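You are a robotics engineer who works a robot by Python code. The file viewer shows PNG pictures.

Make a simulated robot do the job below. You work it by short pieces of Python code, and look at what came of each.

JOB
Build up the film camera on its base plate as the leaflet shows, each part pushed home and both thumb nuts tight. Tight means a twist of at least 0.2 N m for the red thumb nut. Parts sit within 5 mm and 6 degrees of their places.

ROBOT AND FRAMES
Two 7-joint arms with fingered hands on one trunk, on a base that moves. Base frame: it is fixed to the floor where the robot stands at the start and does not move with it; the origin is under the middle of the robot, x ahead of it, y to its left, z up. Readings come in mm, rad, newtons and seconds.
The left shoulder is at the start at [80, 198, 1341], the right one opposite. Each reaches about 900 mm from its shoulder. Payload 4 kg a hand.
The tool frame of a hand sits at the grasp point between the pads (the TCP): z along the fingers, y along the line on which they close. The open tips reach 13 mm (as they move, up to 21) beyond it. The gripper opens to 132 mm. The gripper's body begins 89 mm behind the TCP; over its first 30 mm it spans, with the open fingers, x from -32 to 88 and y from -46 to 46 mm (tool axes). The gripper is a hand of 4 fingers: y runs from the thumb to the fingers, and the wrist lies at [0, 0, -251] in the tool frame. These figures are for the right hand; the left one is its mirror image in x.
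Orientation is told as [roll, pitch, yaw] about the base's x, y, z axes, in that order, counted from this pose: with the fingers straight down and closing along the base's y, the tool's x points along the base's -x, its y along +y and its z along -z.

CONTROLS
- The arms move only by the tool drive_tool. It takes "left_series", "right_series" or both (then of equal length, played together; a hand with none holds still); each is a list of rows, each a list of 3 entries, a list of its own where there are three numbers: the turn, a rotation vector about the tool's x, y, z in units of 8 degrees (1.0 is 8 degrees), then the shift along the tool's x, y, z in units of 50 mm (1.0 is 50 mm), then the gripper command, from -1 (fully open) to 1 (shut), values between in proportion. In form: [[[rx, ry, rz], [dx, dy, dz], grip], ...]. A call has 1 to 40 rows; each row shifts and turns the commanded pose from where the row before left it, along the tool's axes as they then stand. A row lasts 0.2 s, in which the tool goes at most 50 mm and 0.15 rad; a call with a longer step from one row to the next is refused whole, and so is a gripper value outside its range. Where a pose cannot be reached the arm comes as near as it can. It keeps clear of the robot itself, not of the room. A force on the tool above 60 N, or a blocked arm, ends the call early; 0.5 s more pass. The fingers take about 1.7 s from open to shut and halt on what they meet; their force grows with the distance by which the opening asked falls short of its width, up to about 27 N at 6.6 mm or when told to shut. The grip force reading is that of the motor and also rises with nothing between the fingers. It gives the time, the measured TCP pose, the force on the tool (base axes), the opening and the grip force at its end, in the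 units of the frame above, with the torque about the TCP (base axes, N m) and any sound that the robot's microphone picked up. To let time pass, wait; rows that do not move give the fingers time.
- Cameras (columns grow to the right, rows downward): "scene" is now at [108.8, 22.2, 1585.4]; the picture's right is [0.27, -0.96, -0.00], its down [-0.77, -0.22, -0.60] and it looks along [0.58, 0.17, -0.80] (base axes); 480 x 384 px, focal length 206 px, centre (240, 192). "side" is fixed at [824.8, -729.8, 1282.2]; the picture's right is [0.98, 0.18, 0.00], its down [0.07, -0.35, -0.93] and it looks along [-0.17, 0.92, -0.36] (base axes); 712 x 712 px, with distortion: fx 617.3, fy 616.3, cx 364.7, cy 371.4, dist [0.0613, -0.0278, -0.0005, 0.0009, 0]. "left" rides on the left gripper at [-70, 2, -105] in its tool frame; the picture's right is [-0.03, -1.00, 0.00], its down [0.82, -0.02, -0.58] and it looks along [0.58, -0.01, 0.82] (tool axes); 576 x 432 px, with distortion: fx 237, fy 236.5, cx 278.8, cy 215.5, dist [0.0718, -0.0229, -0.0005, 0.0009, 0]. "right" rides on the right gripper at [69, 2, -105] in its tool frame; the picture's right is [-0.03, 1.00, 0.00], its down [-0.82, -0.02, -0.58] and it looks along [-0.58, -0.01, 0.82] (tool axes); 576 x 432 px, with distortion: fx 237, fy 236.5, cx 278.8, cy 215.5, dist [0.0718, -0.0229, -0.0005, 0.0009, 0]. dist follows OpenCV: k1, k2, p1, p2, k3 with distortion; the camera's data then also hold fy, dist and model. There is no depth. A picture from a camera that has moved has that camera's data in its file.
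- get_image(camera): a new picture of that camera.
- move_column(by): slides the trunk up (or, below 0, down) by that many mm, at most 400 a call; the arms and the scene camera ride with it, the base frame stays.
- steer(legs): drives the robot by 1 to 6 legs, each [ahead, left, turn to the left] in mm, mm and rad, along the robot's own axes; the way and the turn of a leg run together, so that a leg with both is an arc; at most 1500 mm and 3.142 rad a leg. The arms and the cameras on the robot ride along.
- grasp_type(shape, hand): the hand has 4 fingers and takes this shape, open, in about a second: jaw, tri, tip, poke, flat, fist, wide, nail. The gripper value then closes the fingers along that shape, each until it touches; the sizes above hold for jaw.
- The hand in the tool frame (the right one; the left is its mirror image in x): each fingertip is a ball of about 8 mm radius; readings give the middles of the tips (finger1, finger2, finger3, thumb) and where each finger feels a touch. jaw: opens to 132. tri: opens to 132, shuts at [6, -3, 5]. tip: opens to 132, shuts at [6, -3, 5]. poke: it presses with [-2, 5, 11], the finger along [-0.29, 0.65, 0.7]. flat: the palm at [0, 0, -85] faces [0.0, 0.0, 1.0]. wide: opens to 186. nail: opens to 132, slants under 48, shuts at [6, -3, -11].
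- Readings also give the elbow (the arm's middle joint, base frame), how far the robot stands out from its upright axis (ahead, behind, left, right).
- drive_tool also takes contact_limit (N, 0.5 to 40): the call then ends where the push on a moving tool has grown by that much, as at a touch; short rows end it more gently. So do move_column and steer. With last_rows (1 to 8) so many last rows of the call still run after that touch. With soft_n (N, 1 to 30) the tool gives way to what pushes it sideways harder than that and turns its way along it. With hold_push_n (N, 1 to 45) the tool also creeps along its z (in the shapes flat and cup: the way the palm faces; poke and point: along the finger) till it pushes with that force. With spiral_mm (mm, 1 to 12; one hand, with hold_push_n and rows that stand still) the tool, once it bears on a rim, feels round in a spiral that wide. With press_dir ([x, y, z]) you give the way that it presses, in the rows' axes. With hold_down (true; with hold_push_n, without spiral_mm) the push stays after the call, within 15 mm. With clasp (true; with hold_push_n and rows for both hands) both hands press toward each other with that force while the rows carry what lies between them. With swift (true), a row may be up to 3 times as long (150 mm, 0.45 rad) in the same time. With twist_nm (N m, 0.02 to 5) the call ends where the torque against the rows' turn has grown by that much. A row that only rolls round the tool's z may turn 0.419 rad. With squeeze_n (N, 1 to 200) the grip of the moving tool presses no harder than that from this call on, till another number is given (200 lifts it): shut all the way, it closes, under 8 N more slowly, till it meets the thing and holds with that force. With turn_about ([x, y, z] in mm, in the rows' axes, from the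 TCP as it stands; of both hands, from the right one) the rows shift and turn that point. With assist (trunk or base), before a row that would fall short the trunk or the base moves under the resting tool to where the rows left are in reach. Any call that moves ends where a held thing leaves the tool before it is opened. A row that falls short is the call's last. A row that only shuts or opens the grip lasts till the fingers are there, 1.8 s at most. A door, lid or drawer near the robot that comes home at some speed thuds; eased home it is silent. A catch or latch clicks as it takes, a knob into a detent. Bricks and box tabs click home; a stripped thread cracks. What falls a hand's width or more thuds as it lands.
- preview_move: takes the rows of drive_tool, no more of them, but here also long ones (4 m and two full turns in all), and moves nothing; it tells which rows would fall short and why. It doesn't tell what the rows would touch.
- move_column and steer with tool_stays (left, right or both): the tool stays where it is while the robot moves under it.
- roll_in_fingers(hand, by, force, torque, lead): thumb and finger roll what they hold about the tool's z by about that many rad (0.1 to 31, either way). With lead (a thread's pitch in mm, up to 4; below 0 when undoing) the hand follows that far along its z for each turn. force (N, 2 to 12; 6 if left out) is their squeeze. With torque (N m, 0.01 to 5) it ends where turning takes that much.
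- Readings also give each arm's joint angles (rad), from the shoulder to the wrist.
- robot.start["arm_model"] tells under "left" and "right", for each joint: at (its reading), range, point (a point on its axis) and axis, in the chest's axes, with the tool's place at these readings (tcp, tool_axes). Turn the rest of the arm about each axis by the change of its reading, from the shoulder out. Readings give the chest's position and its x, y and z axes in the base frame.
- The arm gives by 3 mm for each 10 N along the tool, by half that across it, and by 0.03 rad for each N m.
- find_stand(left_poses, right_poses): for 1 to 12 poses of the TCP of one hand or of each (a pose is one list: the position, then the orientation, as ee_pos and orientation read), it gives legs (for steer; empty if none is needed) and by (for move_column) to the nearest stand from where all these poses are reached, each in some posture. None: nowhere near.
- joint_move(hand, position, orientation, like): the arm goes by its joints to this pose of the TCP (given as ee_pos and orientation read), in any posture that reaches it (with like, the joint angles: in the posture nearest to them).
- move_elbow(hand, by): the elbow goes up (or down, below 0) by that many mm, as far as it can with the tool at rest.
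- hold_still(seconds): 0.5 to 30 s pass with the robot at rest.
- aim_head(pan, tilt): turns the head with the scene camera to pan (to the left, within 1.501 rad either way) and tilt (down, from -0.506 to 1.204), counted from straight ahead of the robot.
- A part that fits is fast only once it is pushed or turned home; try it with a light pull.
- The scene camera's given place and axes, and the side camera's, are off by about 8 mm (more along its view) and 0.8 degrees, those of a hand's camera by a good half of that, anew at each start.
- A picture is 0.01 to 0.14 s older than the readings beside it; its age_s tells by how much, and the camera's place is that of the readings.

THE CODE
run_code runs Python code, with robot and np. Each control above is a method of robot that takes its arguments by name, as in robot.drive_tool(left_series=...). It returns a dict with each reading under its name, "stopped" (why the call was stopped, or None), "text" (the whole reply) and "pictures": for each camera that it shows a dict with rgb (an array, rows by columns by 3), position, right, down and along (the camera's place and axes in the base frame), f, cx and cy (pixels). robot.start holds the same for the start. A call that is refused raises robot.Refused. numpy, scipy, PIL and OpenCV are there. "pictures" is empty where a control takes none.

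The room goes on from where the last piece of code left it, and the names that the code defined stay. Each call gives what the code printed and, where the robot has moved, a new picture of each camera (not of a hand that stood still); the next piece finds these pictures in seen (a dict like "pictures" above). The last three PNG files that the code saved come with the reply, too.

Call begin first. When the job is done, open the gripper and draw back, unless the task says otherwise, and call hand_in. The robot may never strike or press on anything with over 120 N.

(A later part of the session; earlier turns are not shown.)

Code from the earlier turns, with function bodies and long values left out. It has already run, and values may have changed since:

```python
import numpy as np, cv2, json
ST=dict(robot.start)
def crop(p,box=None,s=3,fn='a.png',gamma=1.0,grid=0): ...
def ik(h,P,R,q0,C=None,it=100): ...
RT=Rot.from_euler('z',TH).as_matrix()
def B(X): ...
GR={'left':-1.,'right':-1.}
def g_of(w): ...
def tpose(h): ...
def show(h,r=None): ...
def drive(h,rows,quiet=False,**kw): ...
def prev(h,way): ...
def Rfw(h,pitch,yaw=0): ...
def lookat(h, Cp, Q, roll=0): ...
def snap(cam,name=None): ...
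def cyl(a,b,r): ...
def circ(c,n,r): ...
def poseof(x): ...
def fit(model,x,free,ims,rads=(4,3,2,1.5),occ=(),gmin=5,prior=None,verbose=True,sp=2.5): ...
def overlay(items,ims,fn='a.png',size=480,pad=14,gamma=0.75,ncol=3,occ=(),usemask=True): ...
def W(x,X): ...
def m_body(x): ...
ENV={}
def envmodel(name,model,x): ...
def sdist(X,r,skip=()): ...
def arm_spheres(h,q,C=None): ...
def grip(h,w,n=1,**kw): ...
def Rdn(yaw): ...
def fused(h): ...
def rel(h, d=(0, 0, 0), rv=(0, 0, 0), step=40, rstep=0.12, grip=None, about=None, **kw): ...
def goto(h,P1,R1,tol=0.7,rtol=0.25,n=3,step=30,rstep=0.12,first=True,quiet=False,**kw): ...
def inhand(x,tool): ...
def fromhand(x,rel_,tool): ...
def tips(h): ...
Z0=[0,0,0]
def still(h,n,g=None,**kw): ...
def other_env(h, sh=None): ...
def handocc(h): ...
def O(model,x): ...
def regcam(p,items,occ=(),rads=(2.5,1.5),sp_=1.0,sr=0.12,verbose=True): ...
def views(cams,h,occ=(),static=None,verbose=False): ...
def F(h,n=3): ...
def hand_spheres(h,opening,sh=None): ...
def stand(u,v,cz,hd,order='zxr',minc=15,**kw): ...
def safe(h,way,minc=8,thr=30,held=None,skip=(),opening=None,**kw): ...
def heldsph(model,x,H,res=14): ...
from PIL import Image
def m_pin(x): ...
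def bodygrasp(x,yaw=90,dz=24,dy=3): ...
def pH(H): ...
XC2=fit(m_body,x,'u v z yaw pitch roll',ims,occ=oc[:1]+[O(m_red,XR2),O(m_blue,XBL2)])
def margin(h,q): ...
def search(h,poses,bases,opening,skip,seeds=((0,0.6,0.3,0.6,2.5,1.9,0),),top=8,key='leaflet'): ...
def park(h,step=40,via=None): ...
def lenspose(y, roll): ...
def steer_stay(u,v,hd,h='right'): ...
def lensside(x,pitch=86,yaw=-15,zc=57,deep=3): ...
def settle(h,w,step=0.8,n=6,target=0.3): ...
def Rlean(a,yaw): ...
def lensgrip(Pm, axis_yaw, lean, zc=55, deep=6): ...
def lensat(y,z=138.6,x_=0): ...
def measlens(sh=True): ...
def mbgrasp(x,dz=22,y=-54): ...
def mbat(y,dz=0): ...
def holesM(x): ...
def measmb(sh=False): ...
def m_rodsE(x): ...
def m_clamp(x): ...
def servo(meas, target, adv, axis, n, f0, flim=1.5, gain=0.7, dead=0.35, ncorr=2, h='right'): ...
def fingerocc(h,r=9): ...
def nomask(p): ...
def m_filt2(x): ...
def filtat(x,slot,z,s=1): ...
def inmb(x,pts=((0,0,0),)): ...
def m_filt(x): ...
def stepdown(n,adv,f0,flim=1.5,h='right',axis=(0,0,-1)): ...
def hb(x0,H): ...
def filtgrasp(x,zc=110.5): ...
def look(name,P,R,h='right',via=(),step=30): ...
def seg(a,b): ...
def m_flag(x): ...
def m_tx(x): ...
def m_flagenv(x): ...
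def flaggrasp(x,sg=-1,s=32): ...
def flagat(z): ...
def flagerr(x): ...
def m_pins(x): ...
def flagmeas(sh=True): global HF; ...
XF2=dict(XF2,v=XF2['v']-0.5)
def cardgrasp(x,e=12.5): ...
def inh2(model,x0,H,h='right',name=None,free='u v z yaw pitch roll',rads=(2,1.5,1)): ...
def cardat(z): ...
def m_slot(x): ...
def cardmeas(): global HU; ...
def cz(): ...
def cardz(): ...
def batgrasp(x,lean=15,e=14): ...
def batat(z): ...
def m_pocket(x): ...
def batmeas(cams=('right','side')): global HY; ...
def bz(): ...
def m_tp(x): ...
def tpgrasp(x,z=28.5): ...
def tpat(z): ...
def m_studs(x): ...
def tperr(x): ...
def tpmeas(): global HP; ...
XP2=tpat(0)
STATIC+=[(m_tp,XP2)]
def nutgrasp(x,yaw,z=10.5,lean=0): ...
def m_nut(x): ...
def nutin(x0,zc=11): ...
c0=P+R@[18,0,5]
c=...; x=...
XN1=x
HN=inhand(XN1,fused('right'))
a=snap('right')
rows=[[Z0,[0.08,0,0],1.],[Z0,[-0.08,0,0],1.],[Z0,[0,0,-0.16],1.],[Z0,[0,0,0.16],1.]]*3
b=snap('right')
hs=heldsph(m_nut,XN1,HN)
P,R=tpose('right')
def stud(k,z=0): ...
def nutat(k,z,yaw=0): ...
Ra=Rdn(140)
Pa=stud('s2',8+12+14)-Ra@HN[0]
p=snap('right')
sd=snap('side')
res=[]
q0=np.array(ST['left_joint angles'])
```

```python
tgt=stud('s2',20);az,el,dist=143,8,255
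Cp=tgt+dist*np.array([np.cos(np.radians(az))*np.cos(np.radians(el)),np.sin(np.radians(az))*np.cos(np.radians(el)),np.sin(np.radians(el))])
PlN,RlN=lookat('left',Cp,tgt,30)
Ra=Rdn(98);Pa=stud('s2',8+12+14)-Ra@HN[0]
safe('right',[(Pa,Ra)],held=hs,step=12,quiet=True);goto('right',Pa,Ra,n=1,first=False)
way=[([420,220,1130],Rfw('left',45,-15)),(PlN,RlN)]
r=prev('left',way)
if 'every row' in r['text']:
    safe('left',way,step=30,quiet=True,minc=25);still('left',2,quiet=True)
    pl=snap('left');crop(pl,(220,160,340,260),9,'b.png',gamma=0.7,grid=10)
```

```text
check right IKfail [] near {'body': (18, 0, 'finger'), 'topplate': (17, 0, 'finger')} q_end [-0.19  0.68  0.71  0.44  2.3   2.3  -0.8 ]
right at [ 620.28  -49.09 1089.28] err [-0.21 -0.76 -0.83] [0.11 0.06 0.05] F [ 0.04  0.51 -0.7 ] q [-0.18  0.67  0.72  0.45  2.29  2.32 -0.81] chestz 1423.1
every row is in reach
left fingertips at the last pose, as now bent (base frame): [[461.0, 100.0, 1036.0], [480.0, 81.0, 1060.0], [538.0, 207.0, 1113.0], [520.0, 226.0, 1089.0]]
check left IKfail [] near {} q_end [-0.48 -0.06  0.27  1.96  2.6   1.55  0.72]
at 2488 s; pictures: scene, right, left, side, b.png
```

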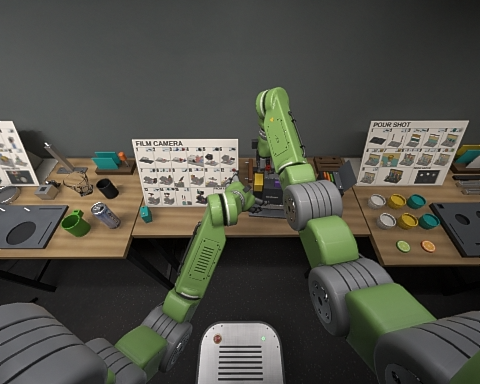

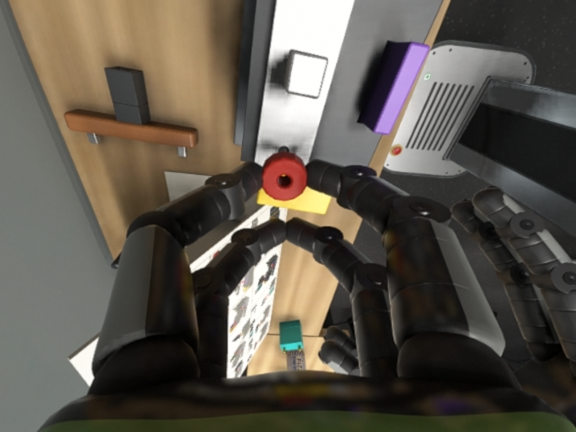

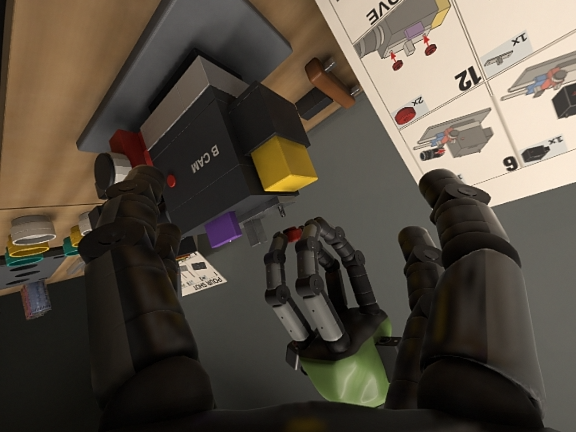

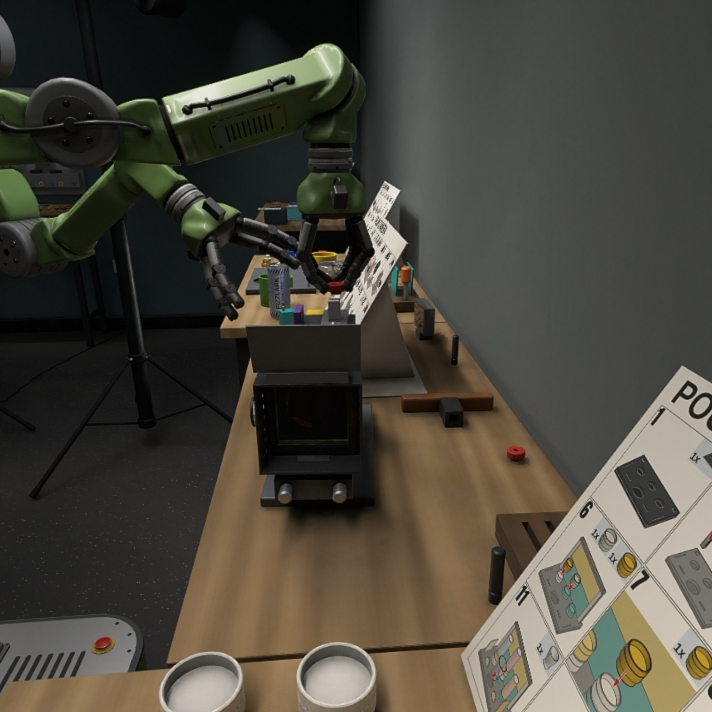

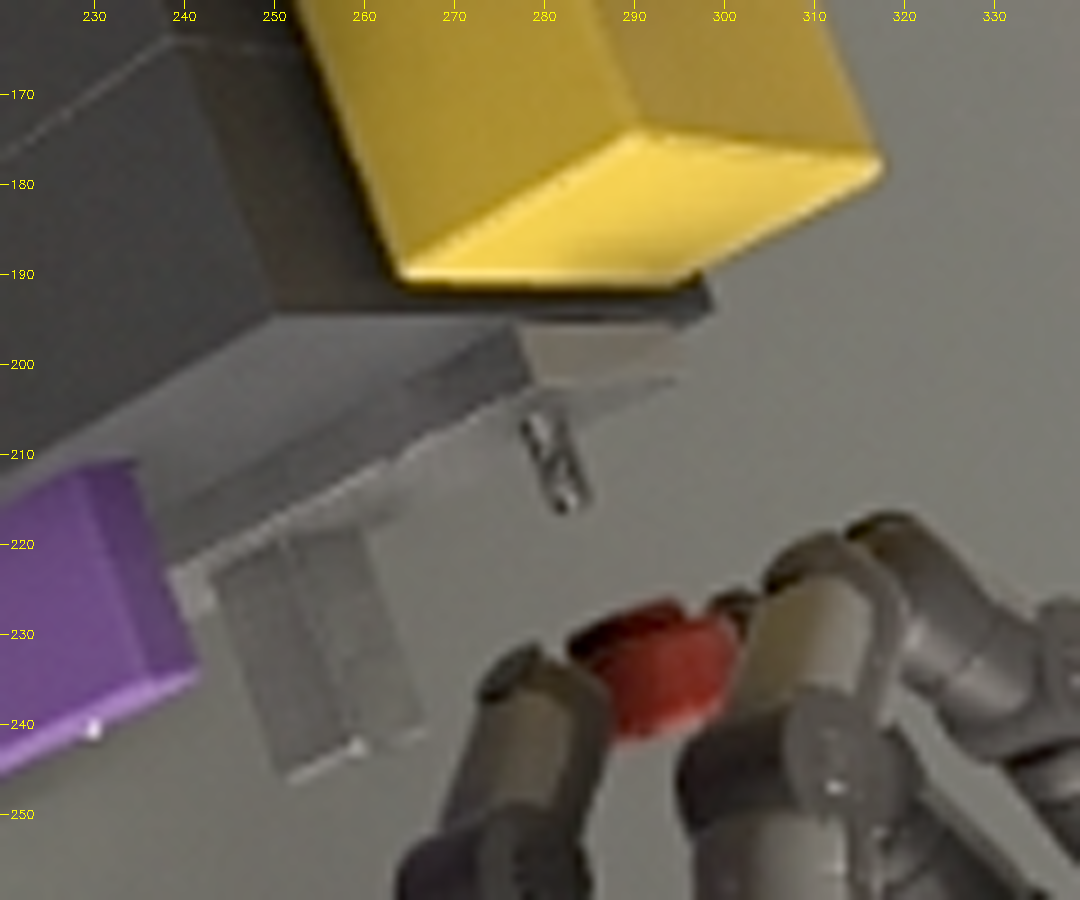

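```python
def m_nutc(x): return [cyl([0,0,x['z0']],[0,0,x['h']],x['r']),circ([0,0,x['h']],[0,0,1],x['ri']),cyl([0,0,0],[0,0,x['z0']],x.get('rc',7))]
def m_stud1(x): return [cyl([0,0,0.5],[0,0,x['L']],x['r'])]
def nutmeas(k,free='u v z',cams=('right','left','side')):
    global HN
    xg=fromhand(XN1,HN,fused('right'))
    ims,oc=views(list(cams),'right',occ=[O(m_nutc,xg)]);nomask(ims[0])
    x=fit(m_nutc,xg,free,ims,occ=oc[:1]+[O(m_tp,XP2),O(m_flagenv,XF2)],rads=(2,1.5,1),prior=dict(u=2,v=2,z=2,pitch=3,roll=3,rc=1),verbose=False)
    p_=stud(k,8);s=fit(m_stud1,dict(u=p_[0],v=p_[1],z=p_[2],L=12,r=2.8),'u v',ims[:2],occ=oc[:1]+[O(m_nutc,x),O(m_tp,XP2)],rads=(1.5,1),prior=dict(u=1,v=1),verbose=False,gmin=3)
    HN=inhand(x,ims[0]['tool']);e=W(x,[0,0,0])-W(s,[0,0,12])
    print('nut-studtip',e.round(2),'stud shift',(W(s,[0,0,0])-p_).round(2),'tilt',np.degrees(poseof(x)[1][:2,2]).round(1),'HN',HN[0].round(1))
    overlay([(m_nutc,x),(m_stud1,s)],ims,size=520,pad=8,occ=oc[:1]);return x,e,ims
x,e,ims=nutmeas('s2','u v z rc');XN1['rc']=x['rc'];print(x['rc'])
rel('right',[-e[0],-e[1],3-e[2]],step=3,quiet=True);still('right',2,quiet=True)
x,e,ims=nutmeas('s2','u v z pitch roll');crop(ims[1],(255,190,325,250),14,'b.png',gamma=0.7,grid=10)
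```

```text
nut-studtip [-0.43  1.49 13.88] stud shift [ 0.48 -0.89  0.  ] tilt [-0.   0.1] HN [16.7 -1.5 16.6]
0.255164820627925
nut-studtip [ 2.34 -1.11  3.6 ] stud shift [-0.53 -0.12  0.  ] tilt [-2.1  0.1] HN [17.3 -0.9 17. ]
at 2489 s; pictures: scene, right, side, a.png, b.png
```

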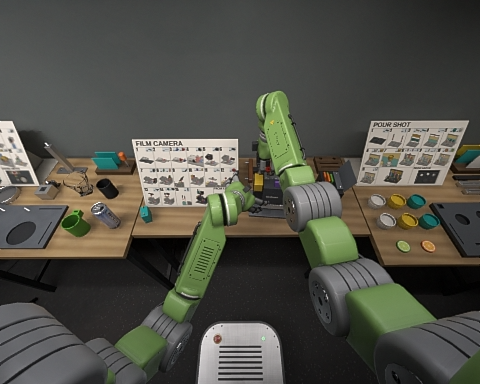

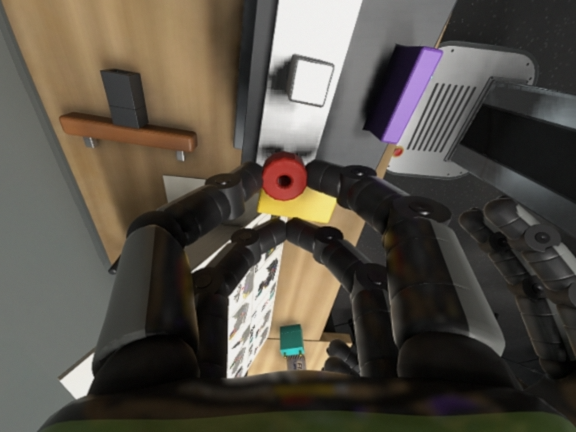

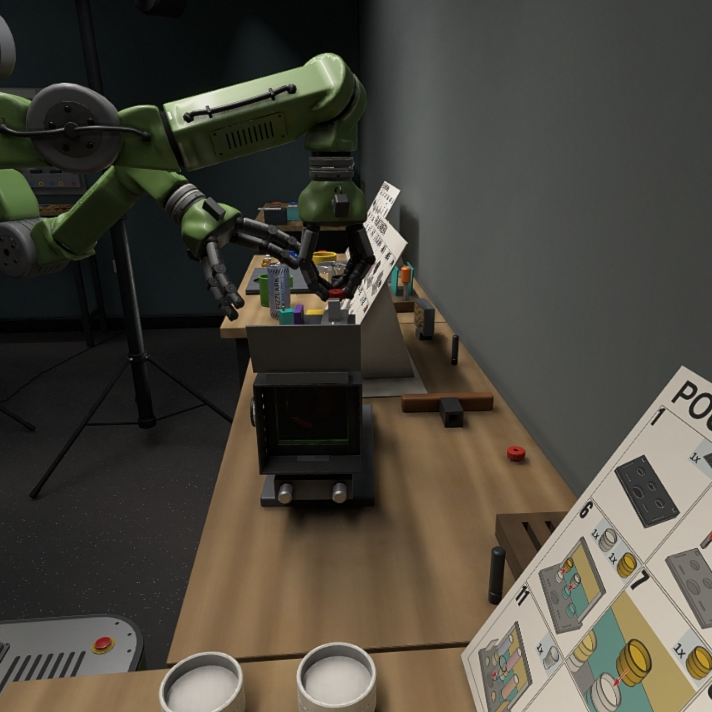

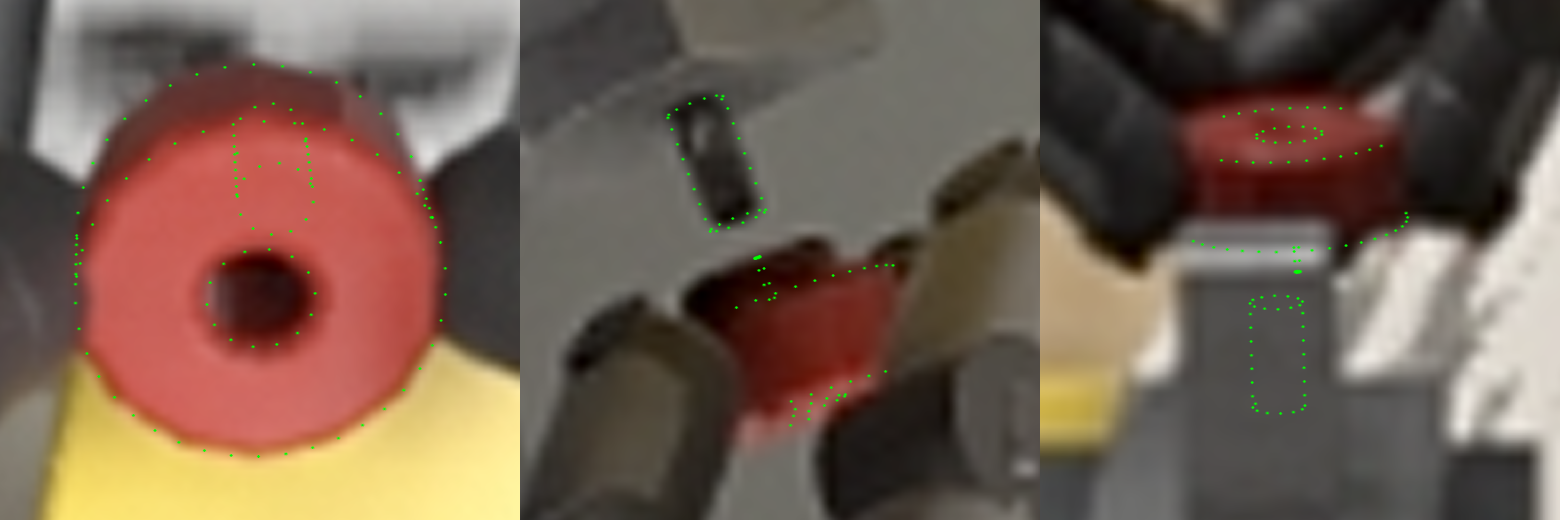

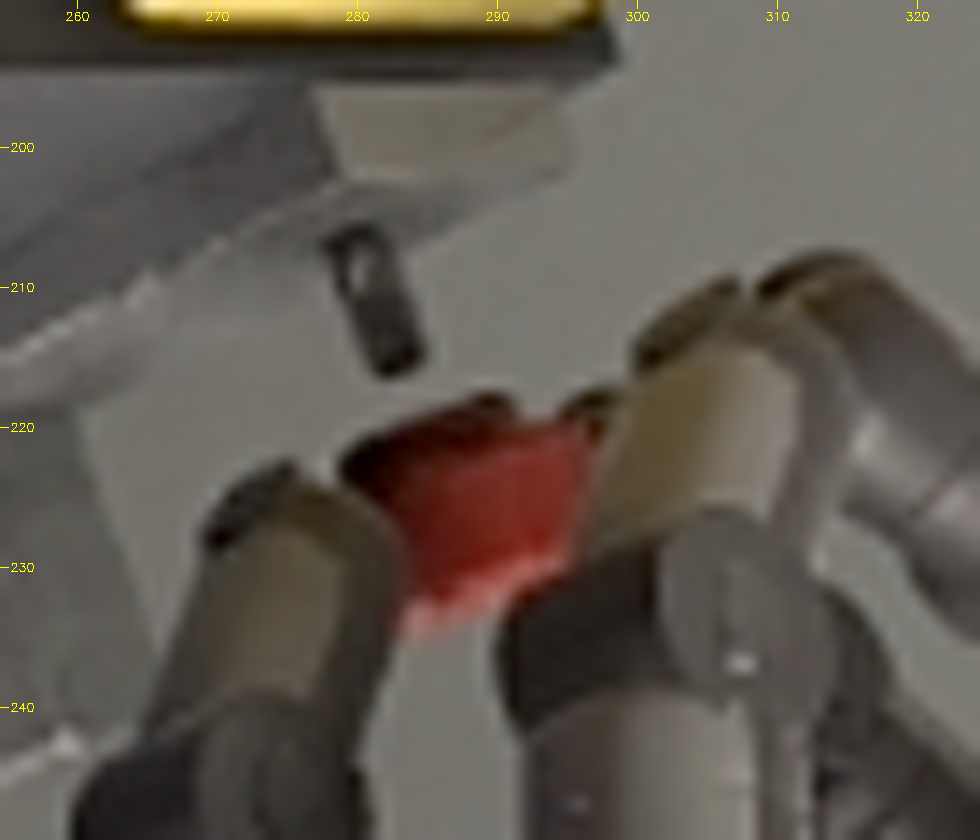

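```python
XN1['rc']=7.;HN=(np.array([17.7,-0.7,16.2]),HN[1])
x,e,ims=nutmeas('s2','u v z pitch roll rc');print(x['rc'])
x,e,ims=nutmeas('s2','u v z pitch roll')
print(ims[0]['tool'][1].T@e)
```

```text
nut-studtip [ 2.55 -1.25  4.09] stud shift [-0.51 -0.13  0.  ] tilt [-2.9 -0.2] HN [17.5 -1.2 16.5]
6.7492236697438885
nut-studtip [ 2.56 -1.26  4.08] stud shift [-0.53 -0.14  0.  ] tilt [-2.9 -0.3] HN [17.5 -1.1 16.5]
[ 1.61 -2.36 -4.08]
at 2489 s; pictures: a.png
```

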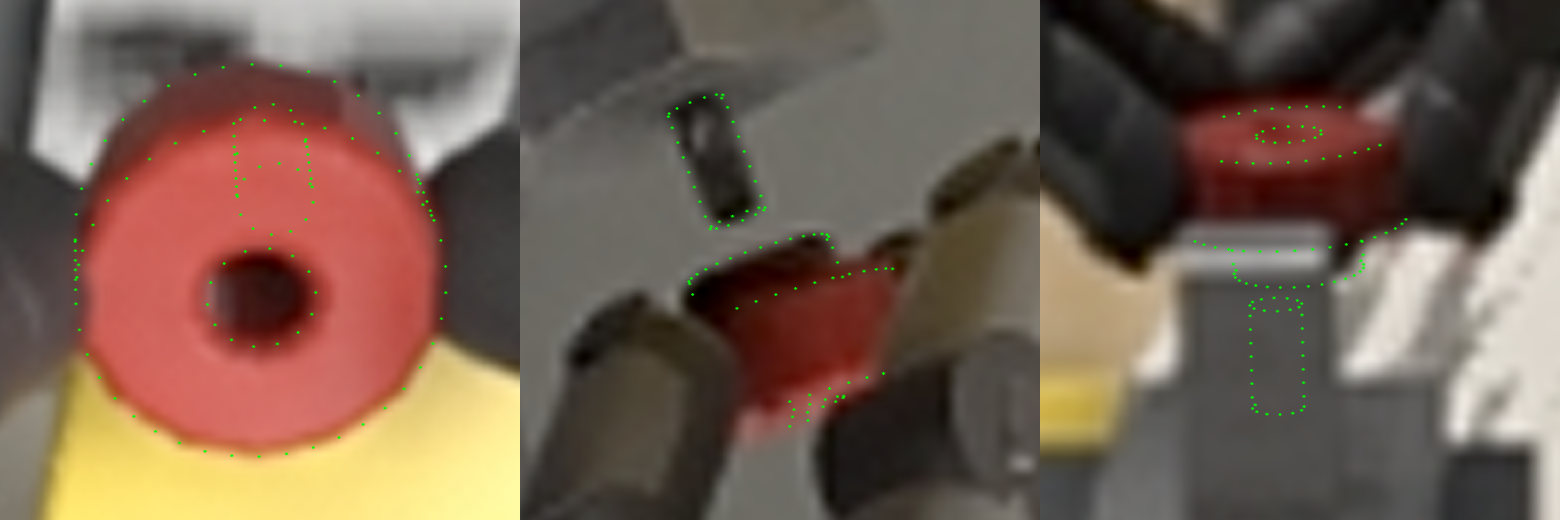

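```python
print(fused('right')[0])
oc=[handocc('right'),O(m_tp,XP2),O(m_nutc,x)]
S0=[it for it in STATIC if it[1] is not XP2]
pr_=regcam(snap('right'),S0,oc)
xp=fit(m_tp,XP2,'u v yaw',[pr_],occ=[O(m_nutc,x)],rads=(2,1.5,1),prior=dict(u=1,v=1,yaw=1));print(tperr(xp))
xn=fit(m_nut,dict(x,pitch=0,roll=0),'u v',[nomask(pr_)],rads=(2,1.5,1));print(W(xn,[0,0,0])-stud('s2',20))
overlay([(m_tp,xp),(m_body,XC2),(m_nut,xn)],[pr_],size=1000,occ=[O(m_nutc,x)],gamma=1)
```

```text
[ 621.09  -51.61 1079.3 ]
reg right [ 0.24  0.65 -1.14  0.01  0.05  0.02] 151
u=618.5(0.1) v=-112.8(0.1) yaw=-4.8(0.2) | n,med: [(133, 0.27)]
[[-0.74 -0.31  0.16]
 [-0.24 -0.61 -0.16]]
u=623.9(0.1) v=-68.4(0.2) | n,med: [(54, 0.32)]
[ 1.29 -0.96  4.08]
at 2489 s; pictures: a.png
```

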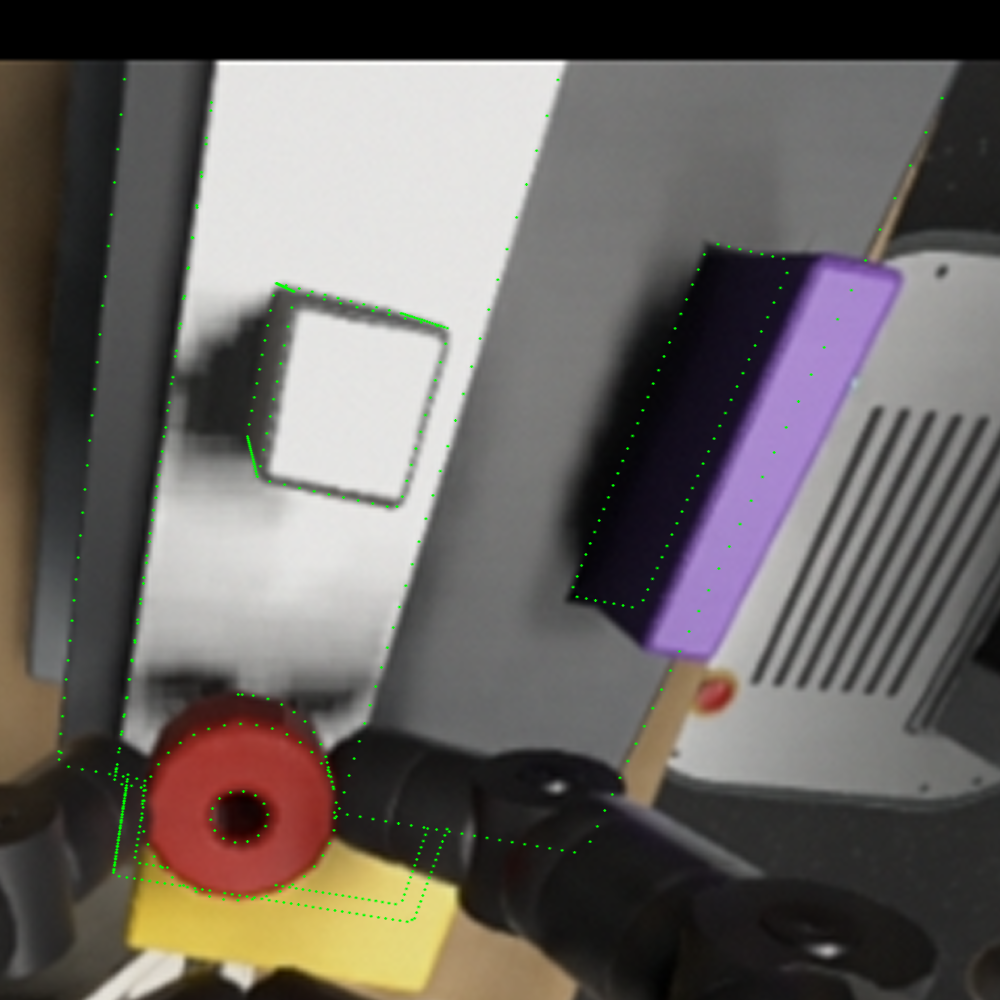

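```python
XP2=dict(xp);STATIC[-1]=(m_tp,XP2);envmodel('topplate',m_tp,XP2)
HN=inhand(dict(xn,z=x['z']),pr_['tool'])
def nerr(k): return (W(hb(XN1,HN),[0,0,0])-stud(k,20)).round(1)
ST.pop('heard',None)
rel('right',[-1.3,0.8,-1],quiet=True);f0=F('right');print(nerr('s2'))
cs=[]
for i in range(8):
    e=nerr('s2');rel('right',[-0.6*e[0]*(abs(e[0])>0.5)*(i<2),-0.6*e[1]*(abs(e[1])>0.5)*(i<2),-1.2],quiet=True);f=F('right')-f0;print(nerr('s2'),f,ST.get('heard'))
    if i in(1,3): cs.append(crop(snap('left'),(260,190,320,245),8,None,gamma=0.7))
    if f[2]>1.5: break
cs.append(crop(snap('left'),(260,190,320,245),8,None,gamma=0.7));Image.fromarray(np.hstack(cs)).save('b.png')
p=snap('right');crop(p,(220,130,350,230),6,'a.png',gamma=0.8)
```

```text
[-0.1  0.4  3.1]
[-0.8 -0.2  1.2] [-0.37 -0.29 -0.39] None
[-0.2  1.1  0.1] [-0.03 -0.46 -0.21] None
[ 0.8 -0.4 -1.2] [ 0.11 -0.25 -0.36] None
[ 0.6  1.  -2.6] [ 0.25 -0.17 -0.36] None
[ 0.3  0.1 -3.8] [ 0.1  -0.13 -0.29] None
[-0.1  0.9 -4.6] [-0.45 -0.04  0.2 ] None
[ 0.1 -0.1 -6.1] [-0.2  -0.24 -0.07] None
[-0.   0.5 -7.4] [ 0.34 -0.43 -0.34] None
at 2500 s; pictures: scene, right, side, b.png, a.png
```

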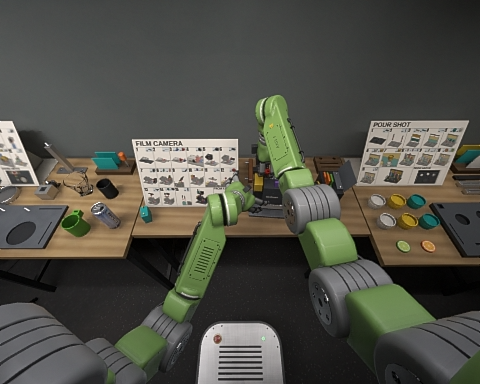

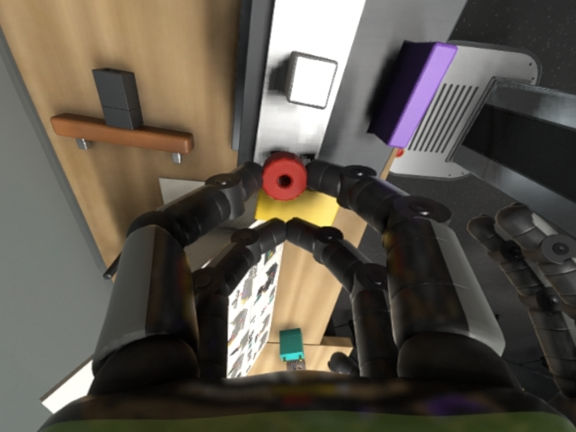

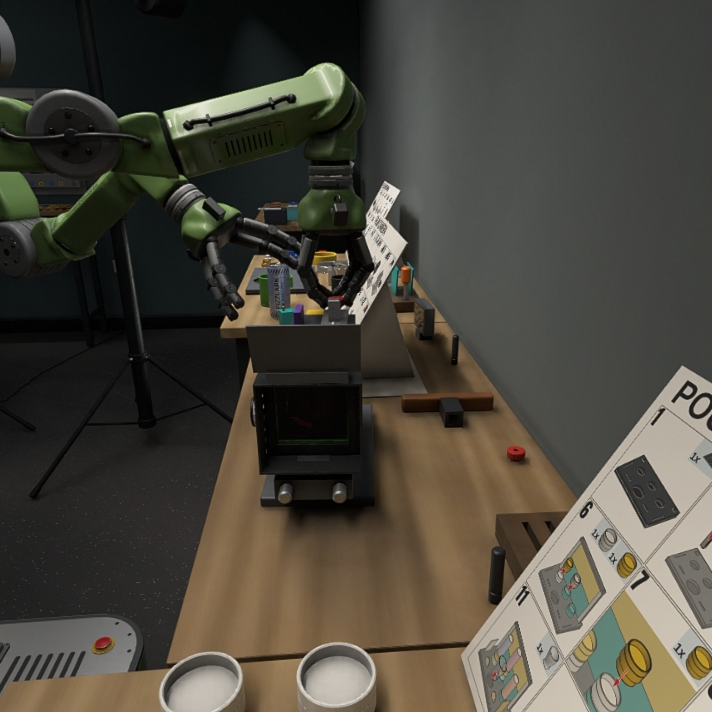

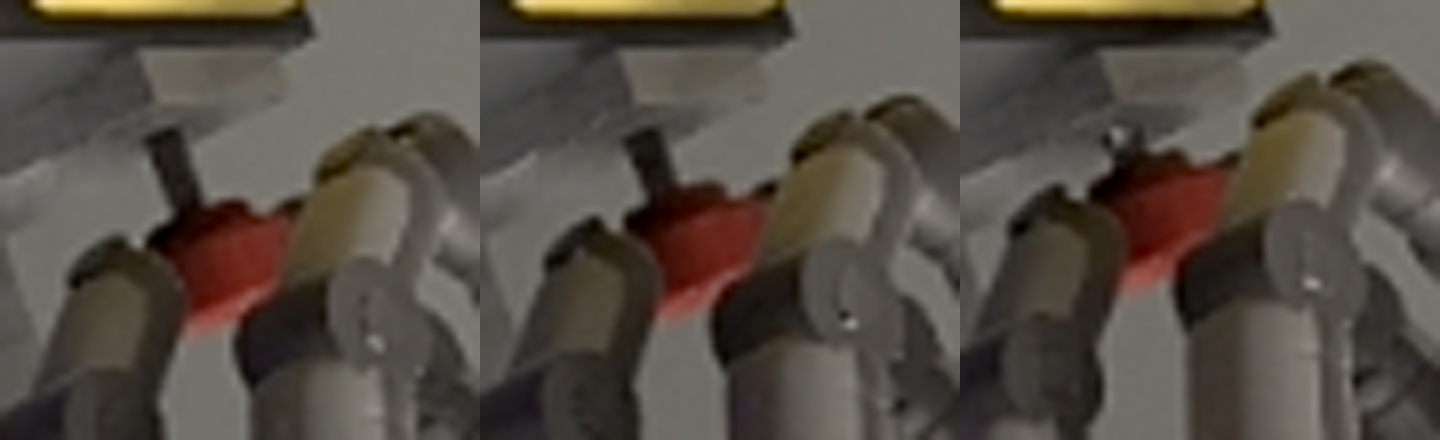

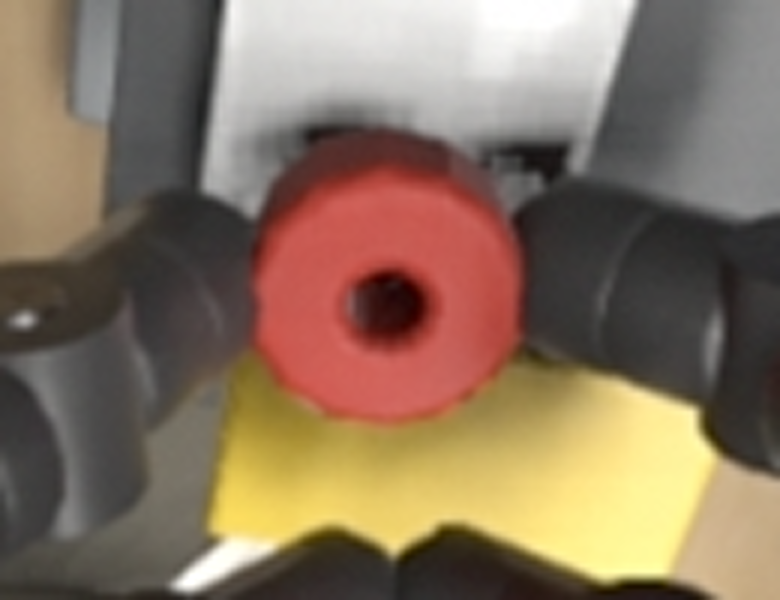

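```python
import inspect
show('right')
print(HN,f0)
```

```text
right T-pos [ 620.21  -50.65 1068.4 ] ori [-0.    0.11 97.92] F [ 0.34 -0.62 -0.7 ] M [-0.   -0.04  0.  ] open 12.4 gf 6.6 q [-0.18  0.66  0.69  0.47  2.31  2.28 -0.78] 
(array([16.99, -0.5 , 16.51]), array([[ 0.71, -0.71,  0.  ],
       [-0.71, -0.71, -0.  ],
       [ 0.  , -0.  , -1.  ]])) [-0.03  0.25  0.13]
at 2500 s; pictures: none, as the robot has not moved
```

```python
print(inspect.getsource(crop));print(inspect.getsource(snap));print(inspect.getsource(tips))
pr=snap('right');pl=snap('left');ps=snap('side')
from PIL import Image
Image.fromarray(pr['rgb']).resize((1152,864),Image.LANCZOS).save('a.png')
Image.fromarray(pl['rgb'][150:290,220:400]).resize((1080,840),Image.LANCZOS).save('b.png')
Image.fromarray(ps['rgb']).resize((1068,1068),Image.LANCZOS).save('c.png')
tips('right');print(nerr('s2'))
print({k:v for k,v in ST.items() if 'right' in k})
```

```text
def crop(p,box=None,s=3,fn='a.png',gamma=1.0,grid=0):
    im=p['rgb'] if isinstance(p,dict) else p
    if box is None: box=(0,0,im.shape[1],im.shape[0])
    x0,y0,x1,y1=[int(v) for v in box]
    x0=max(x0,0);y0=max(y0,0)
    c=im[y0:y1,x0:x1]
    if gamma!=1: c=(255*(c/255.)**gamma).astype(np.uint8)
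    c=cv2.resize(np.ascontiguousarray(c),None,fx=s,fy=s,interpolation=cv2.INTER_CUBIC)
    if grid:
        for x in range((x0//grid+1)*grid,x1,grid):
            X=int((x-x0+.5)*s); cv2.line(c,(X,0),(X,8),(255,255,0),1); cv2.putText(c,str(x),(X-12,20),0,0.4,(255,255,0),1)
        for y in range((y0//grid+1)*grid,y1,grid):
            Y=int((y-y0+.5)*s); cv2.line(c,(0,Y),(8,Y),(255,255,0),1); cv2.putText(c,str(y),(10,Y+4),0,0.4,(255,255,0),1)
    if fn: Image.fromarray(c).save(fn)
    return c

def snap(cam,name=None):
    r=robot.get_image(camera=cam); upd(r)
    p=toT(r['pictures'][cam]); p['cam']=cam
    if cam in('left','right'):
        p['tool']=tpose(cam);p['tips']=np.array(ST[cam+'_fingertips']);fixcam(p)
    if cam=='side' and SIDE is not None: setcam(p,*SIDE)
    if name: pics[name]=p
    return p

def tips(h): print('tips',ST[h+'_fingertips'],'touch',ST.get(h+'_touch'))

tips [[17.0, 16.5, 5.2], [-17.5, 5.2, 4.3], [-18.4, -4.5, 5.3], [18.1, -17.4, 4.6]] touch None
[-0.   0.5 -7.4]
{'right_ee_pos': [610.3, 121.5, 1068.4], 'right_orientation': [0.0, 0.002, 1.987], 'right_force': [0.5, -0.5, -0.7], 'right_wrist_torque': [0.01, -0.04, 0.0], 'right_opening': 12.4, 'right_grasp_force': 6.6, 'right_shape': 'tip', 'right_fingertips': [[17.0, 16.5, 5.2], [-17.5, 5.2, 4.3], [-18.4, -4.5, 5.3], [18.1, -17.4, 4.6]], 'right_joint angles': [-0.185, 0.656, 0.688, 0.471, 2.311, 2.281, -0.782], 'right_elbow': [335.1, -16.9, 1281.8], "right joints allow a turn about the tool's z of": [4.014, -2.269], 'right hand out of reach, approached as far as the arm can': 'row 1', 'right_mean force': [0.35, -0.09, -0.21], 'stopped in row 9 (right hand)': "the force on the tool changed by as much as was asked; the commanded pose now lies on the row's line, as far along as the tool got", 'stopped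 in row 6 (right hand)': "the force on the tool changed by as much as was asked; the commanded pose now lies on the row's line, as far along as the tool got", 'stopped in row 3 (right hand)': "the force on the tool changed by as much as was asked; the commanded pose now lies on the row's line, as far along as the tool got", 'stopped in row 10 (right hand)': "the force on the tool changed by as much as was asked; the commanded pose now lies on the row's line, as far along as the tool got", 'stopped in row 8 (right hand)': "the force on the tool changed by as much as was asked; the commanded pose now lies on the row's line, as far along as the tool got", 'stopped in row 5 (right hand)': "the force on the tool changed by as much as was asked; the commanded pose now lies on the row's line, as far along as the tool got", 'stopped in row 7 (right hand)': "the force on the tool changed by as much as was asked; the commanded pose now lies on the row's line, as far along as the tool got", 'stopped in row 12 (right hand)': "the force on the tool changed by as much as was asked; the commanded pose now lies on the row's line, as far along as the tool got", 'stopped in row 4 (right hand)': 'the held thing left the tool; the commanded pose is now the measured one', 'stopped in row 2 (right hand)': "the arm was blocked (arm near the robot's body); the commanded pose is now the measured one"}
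at 2500 s; pictures: a.png, b.png, c.png
```

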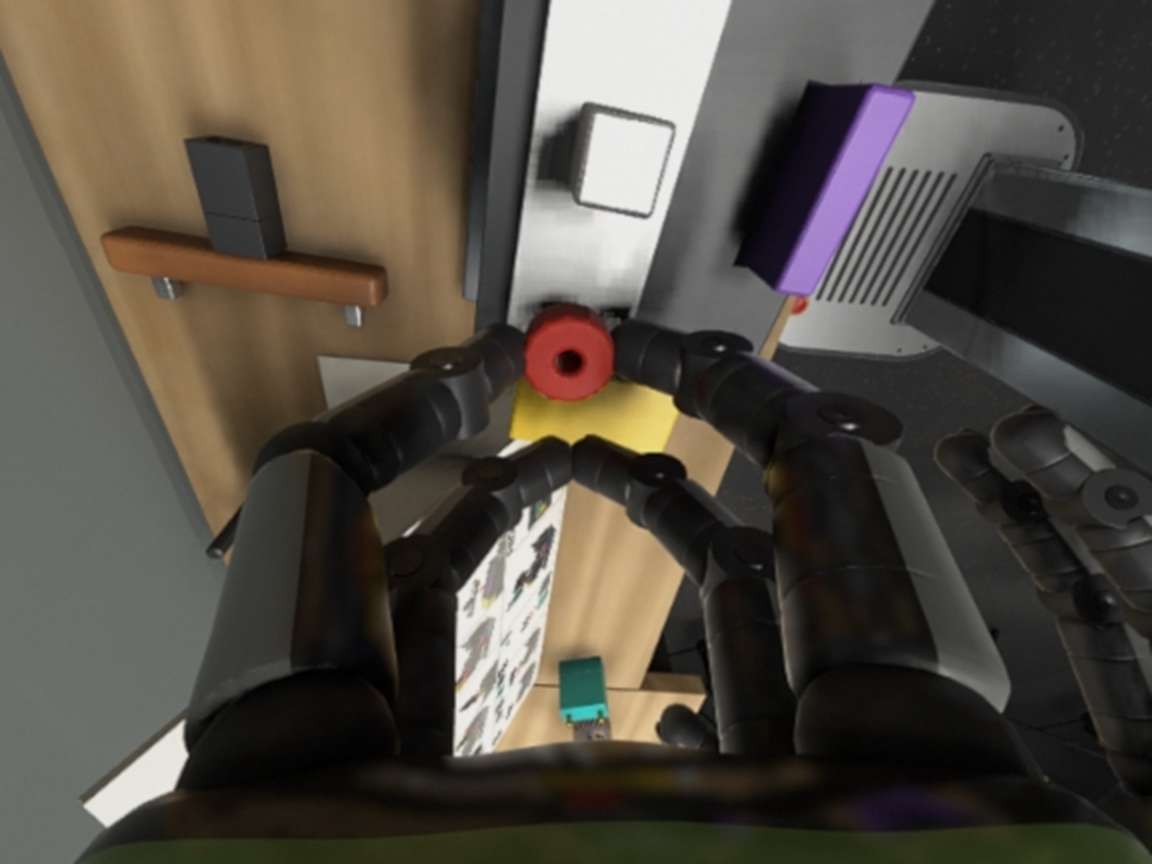

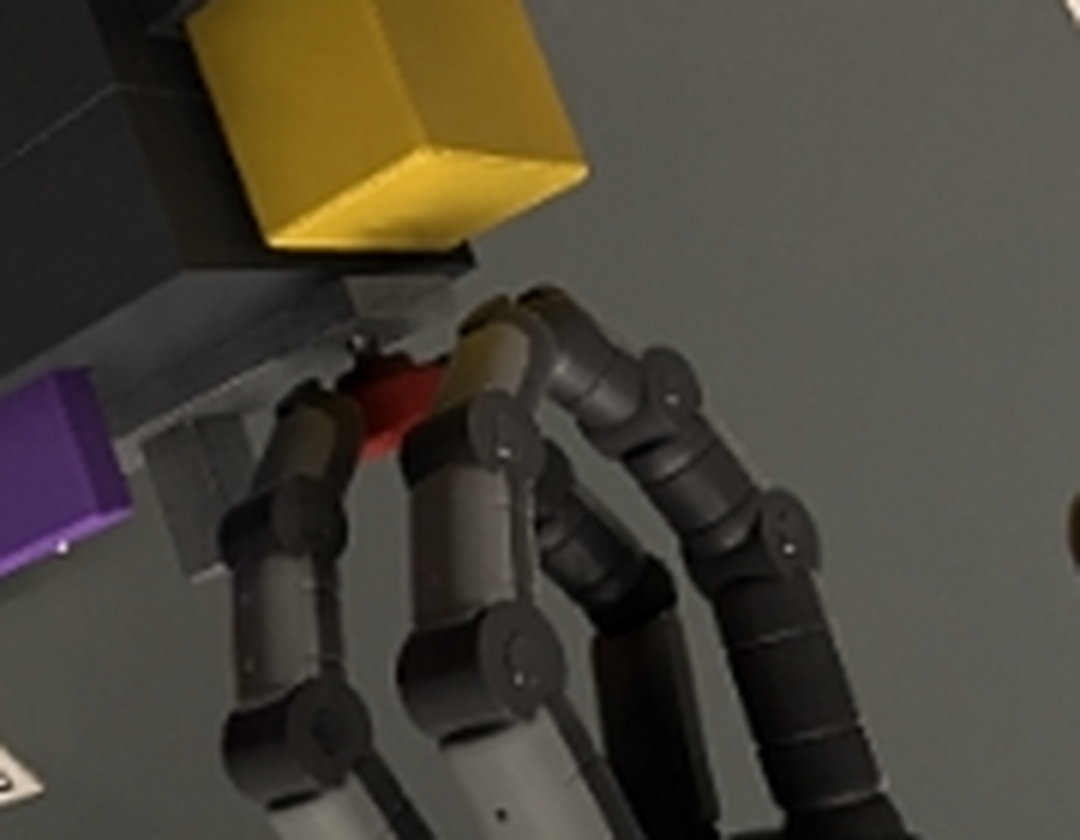

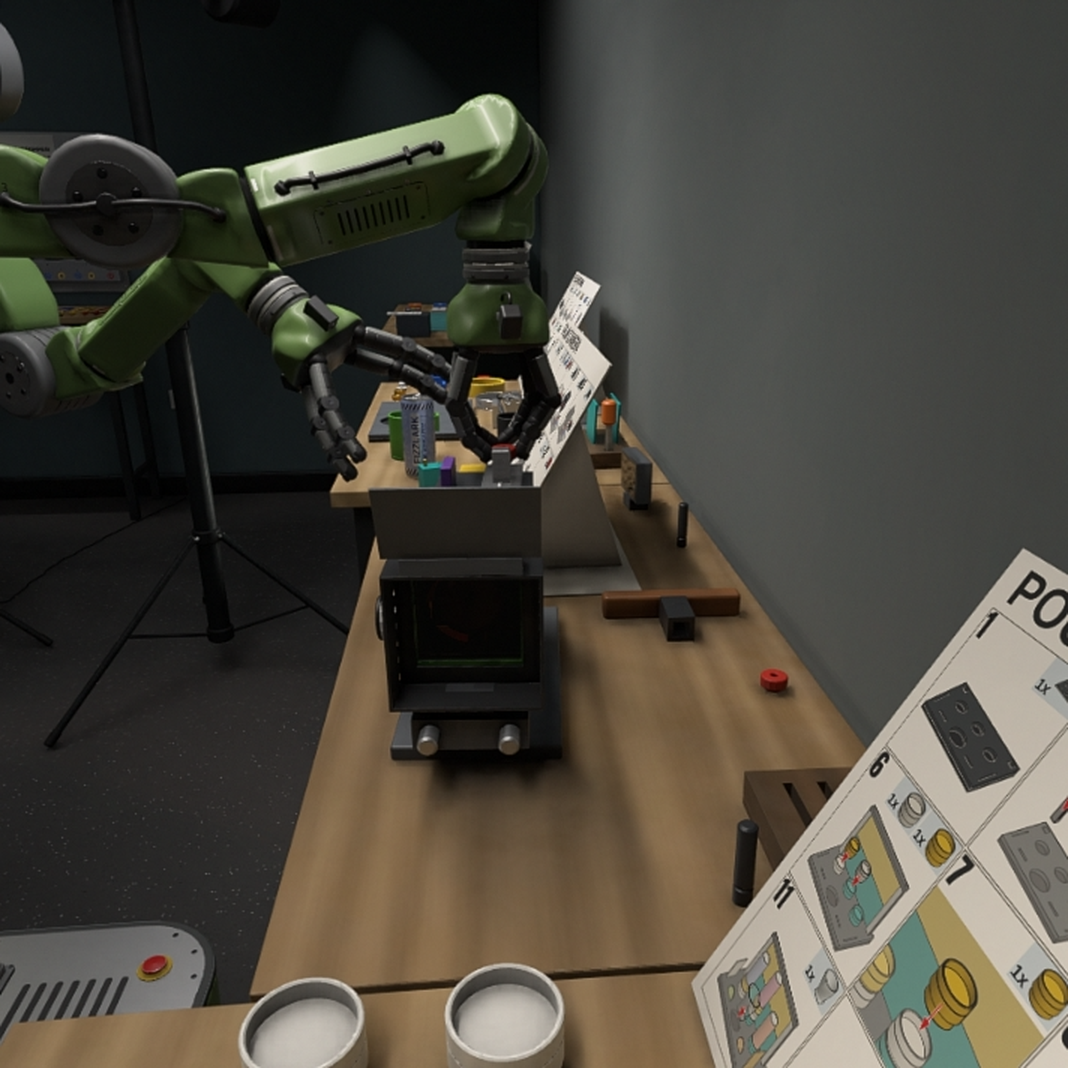

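```python
f0=F('right');print(f0)
ok=stepdown(4,1.0,f0,flim=1.5);print(nerr('s2'));tips('right');show('right')
pl=snap('left');crop(dict(rgb=pl['rgb'][::-1,::-1]),(576-330,432-255,576-250,432-180),12,'b.png',gamma=0.6)
```

```text
[ 0.23 -0.27  0.  ]
  adv 2.0 F [ 1.32 -0.19 -0.04] 
  adv 2.4 F [ 1.49 -0.13  1.29] 
  adv 1.7 F [0.39 0.31 2.19] 
[ 0.1 -0.1 -9.5]
tips [[18.2, 16.9, 5.4], [-17.5, 5.2, 4.3], [-18.4, -4.5, 5.3], [19.2, -16.7, 4.9]] touch None
right T-pos [ 619.64  -51.21 1066.7 ] ori [ 0.    0.23 97.92] F [ 0.81 -0.44  2.5 ] M [-0.05  0.    0.03] open 13.1 gf 6.6 q [-0.18  0.66  0.68  0.47  2.31  2.27 -0.78]
at 2504 s; pictures: scene, side, b.png
```

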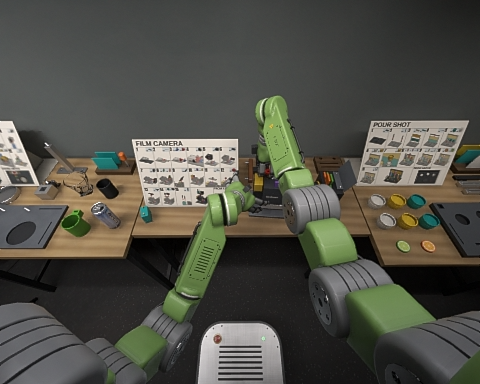

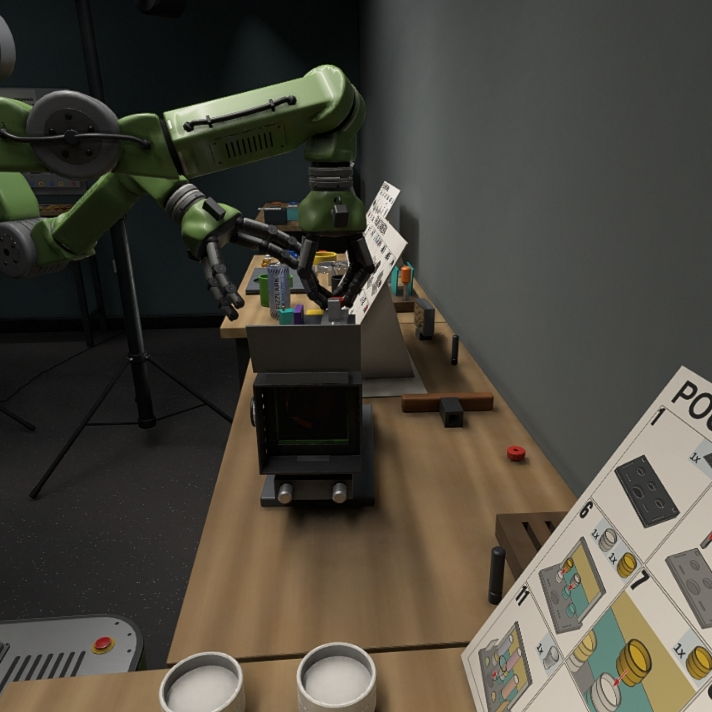

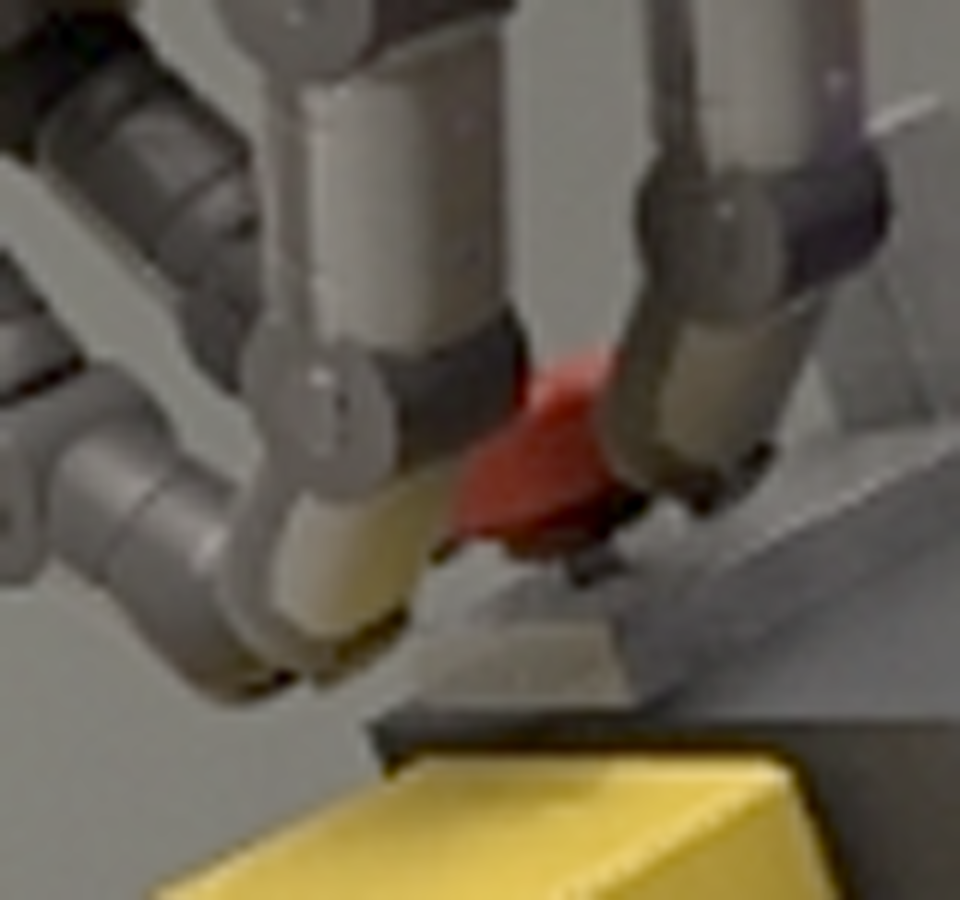

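```python
x,e,ims=nutmeas('s2');print(x)
```

```text
nut-studtip [ 0.59 -0.55 -8.05] stud shift [-0.55 -0.01  0.  ] tilt [-0.   0.1] HN [17.4 -0.4 15. ]
{'u': 622.6581880386875, 'v': -67.96253210029772, 'z': 1050.6857026243256, 'h': 14.934283244082305, 'r': 12.032253470532831, 'ri': 3.53240629767625, 'z0': 5.322698054980848, 'rc': 7.0, 'yaw': np.float64(-37.13840714868778), 'pitch': np.float64(-0.0886626410429425), 'roll': np.float64(-0.07025759817991192)}
at 2504 s; pictures: a.png
```

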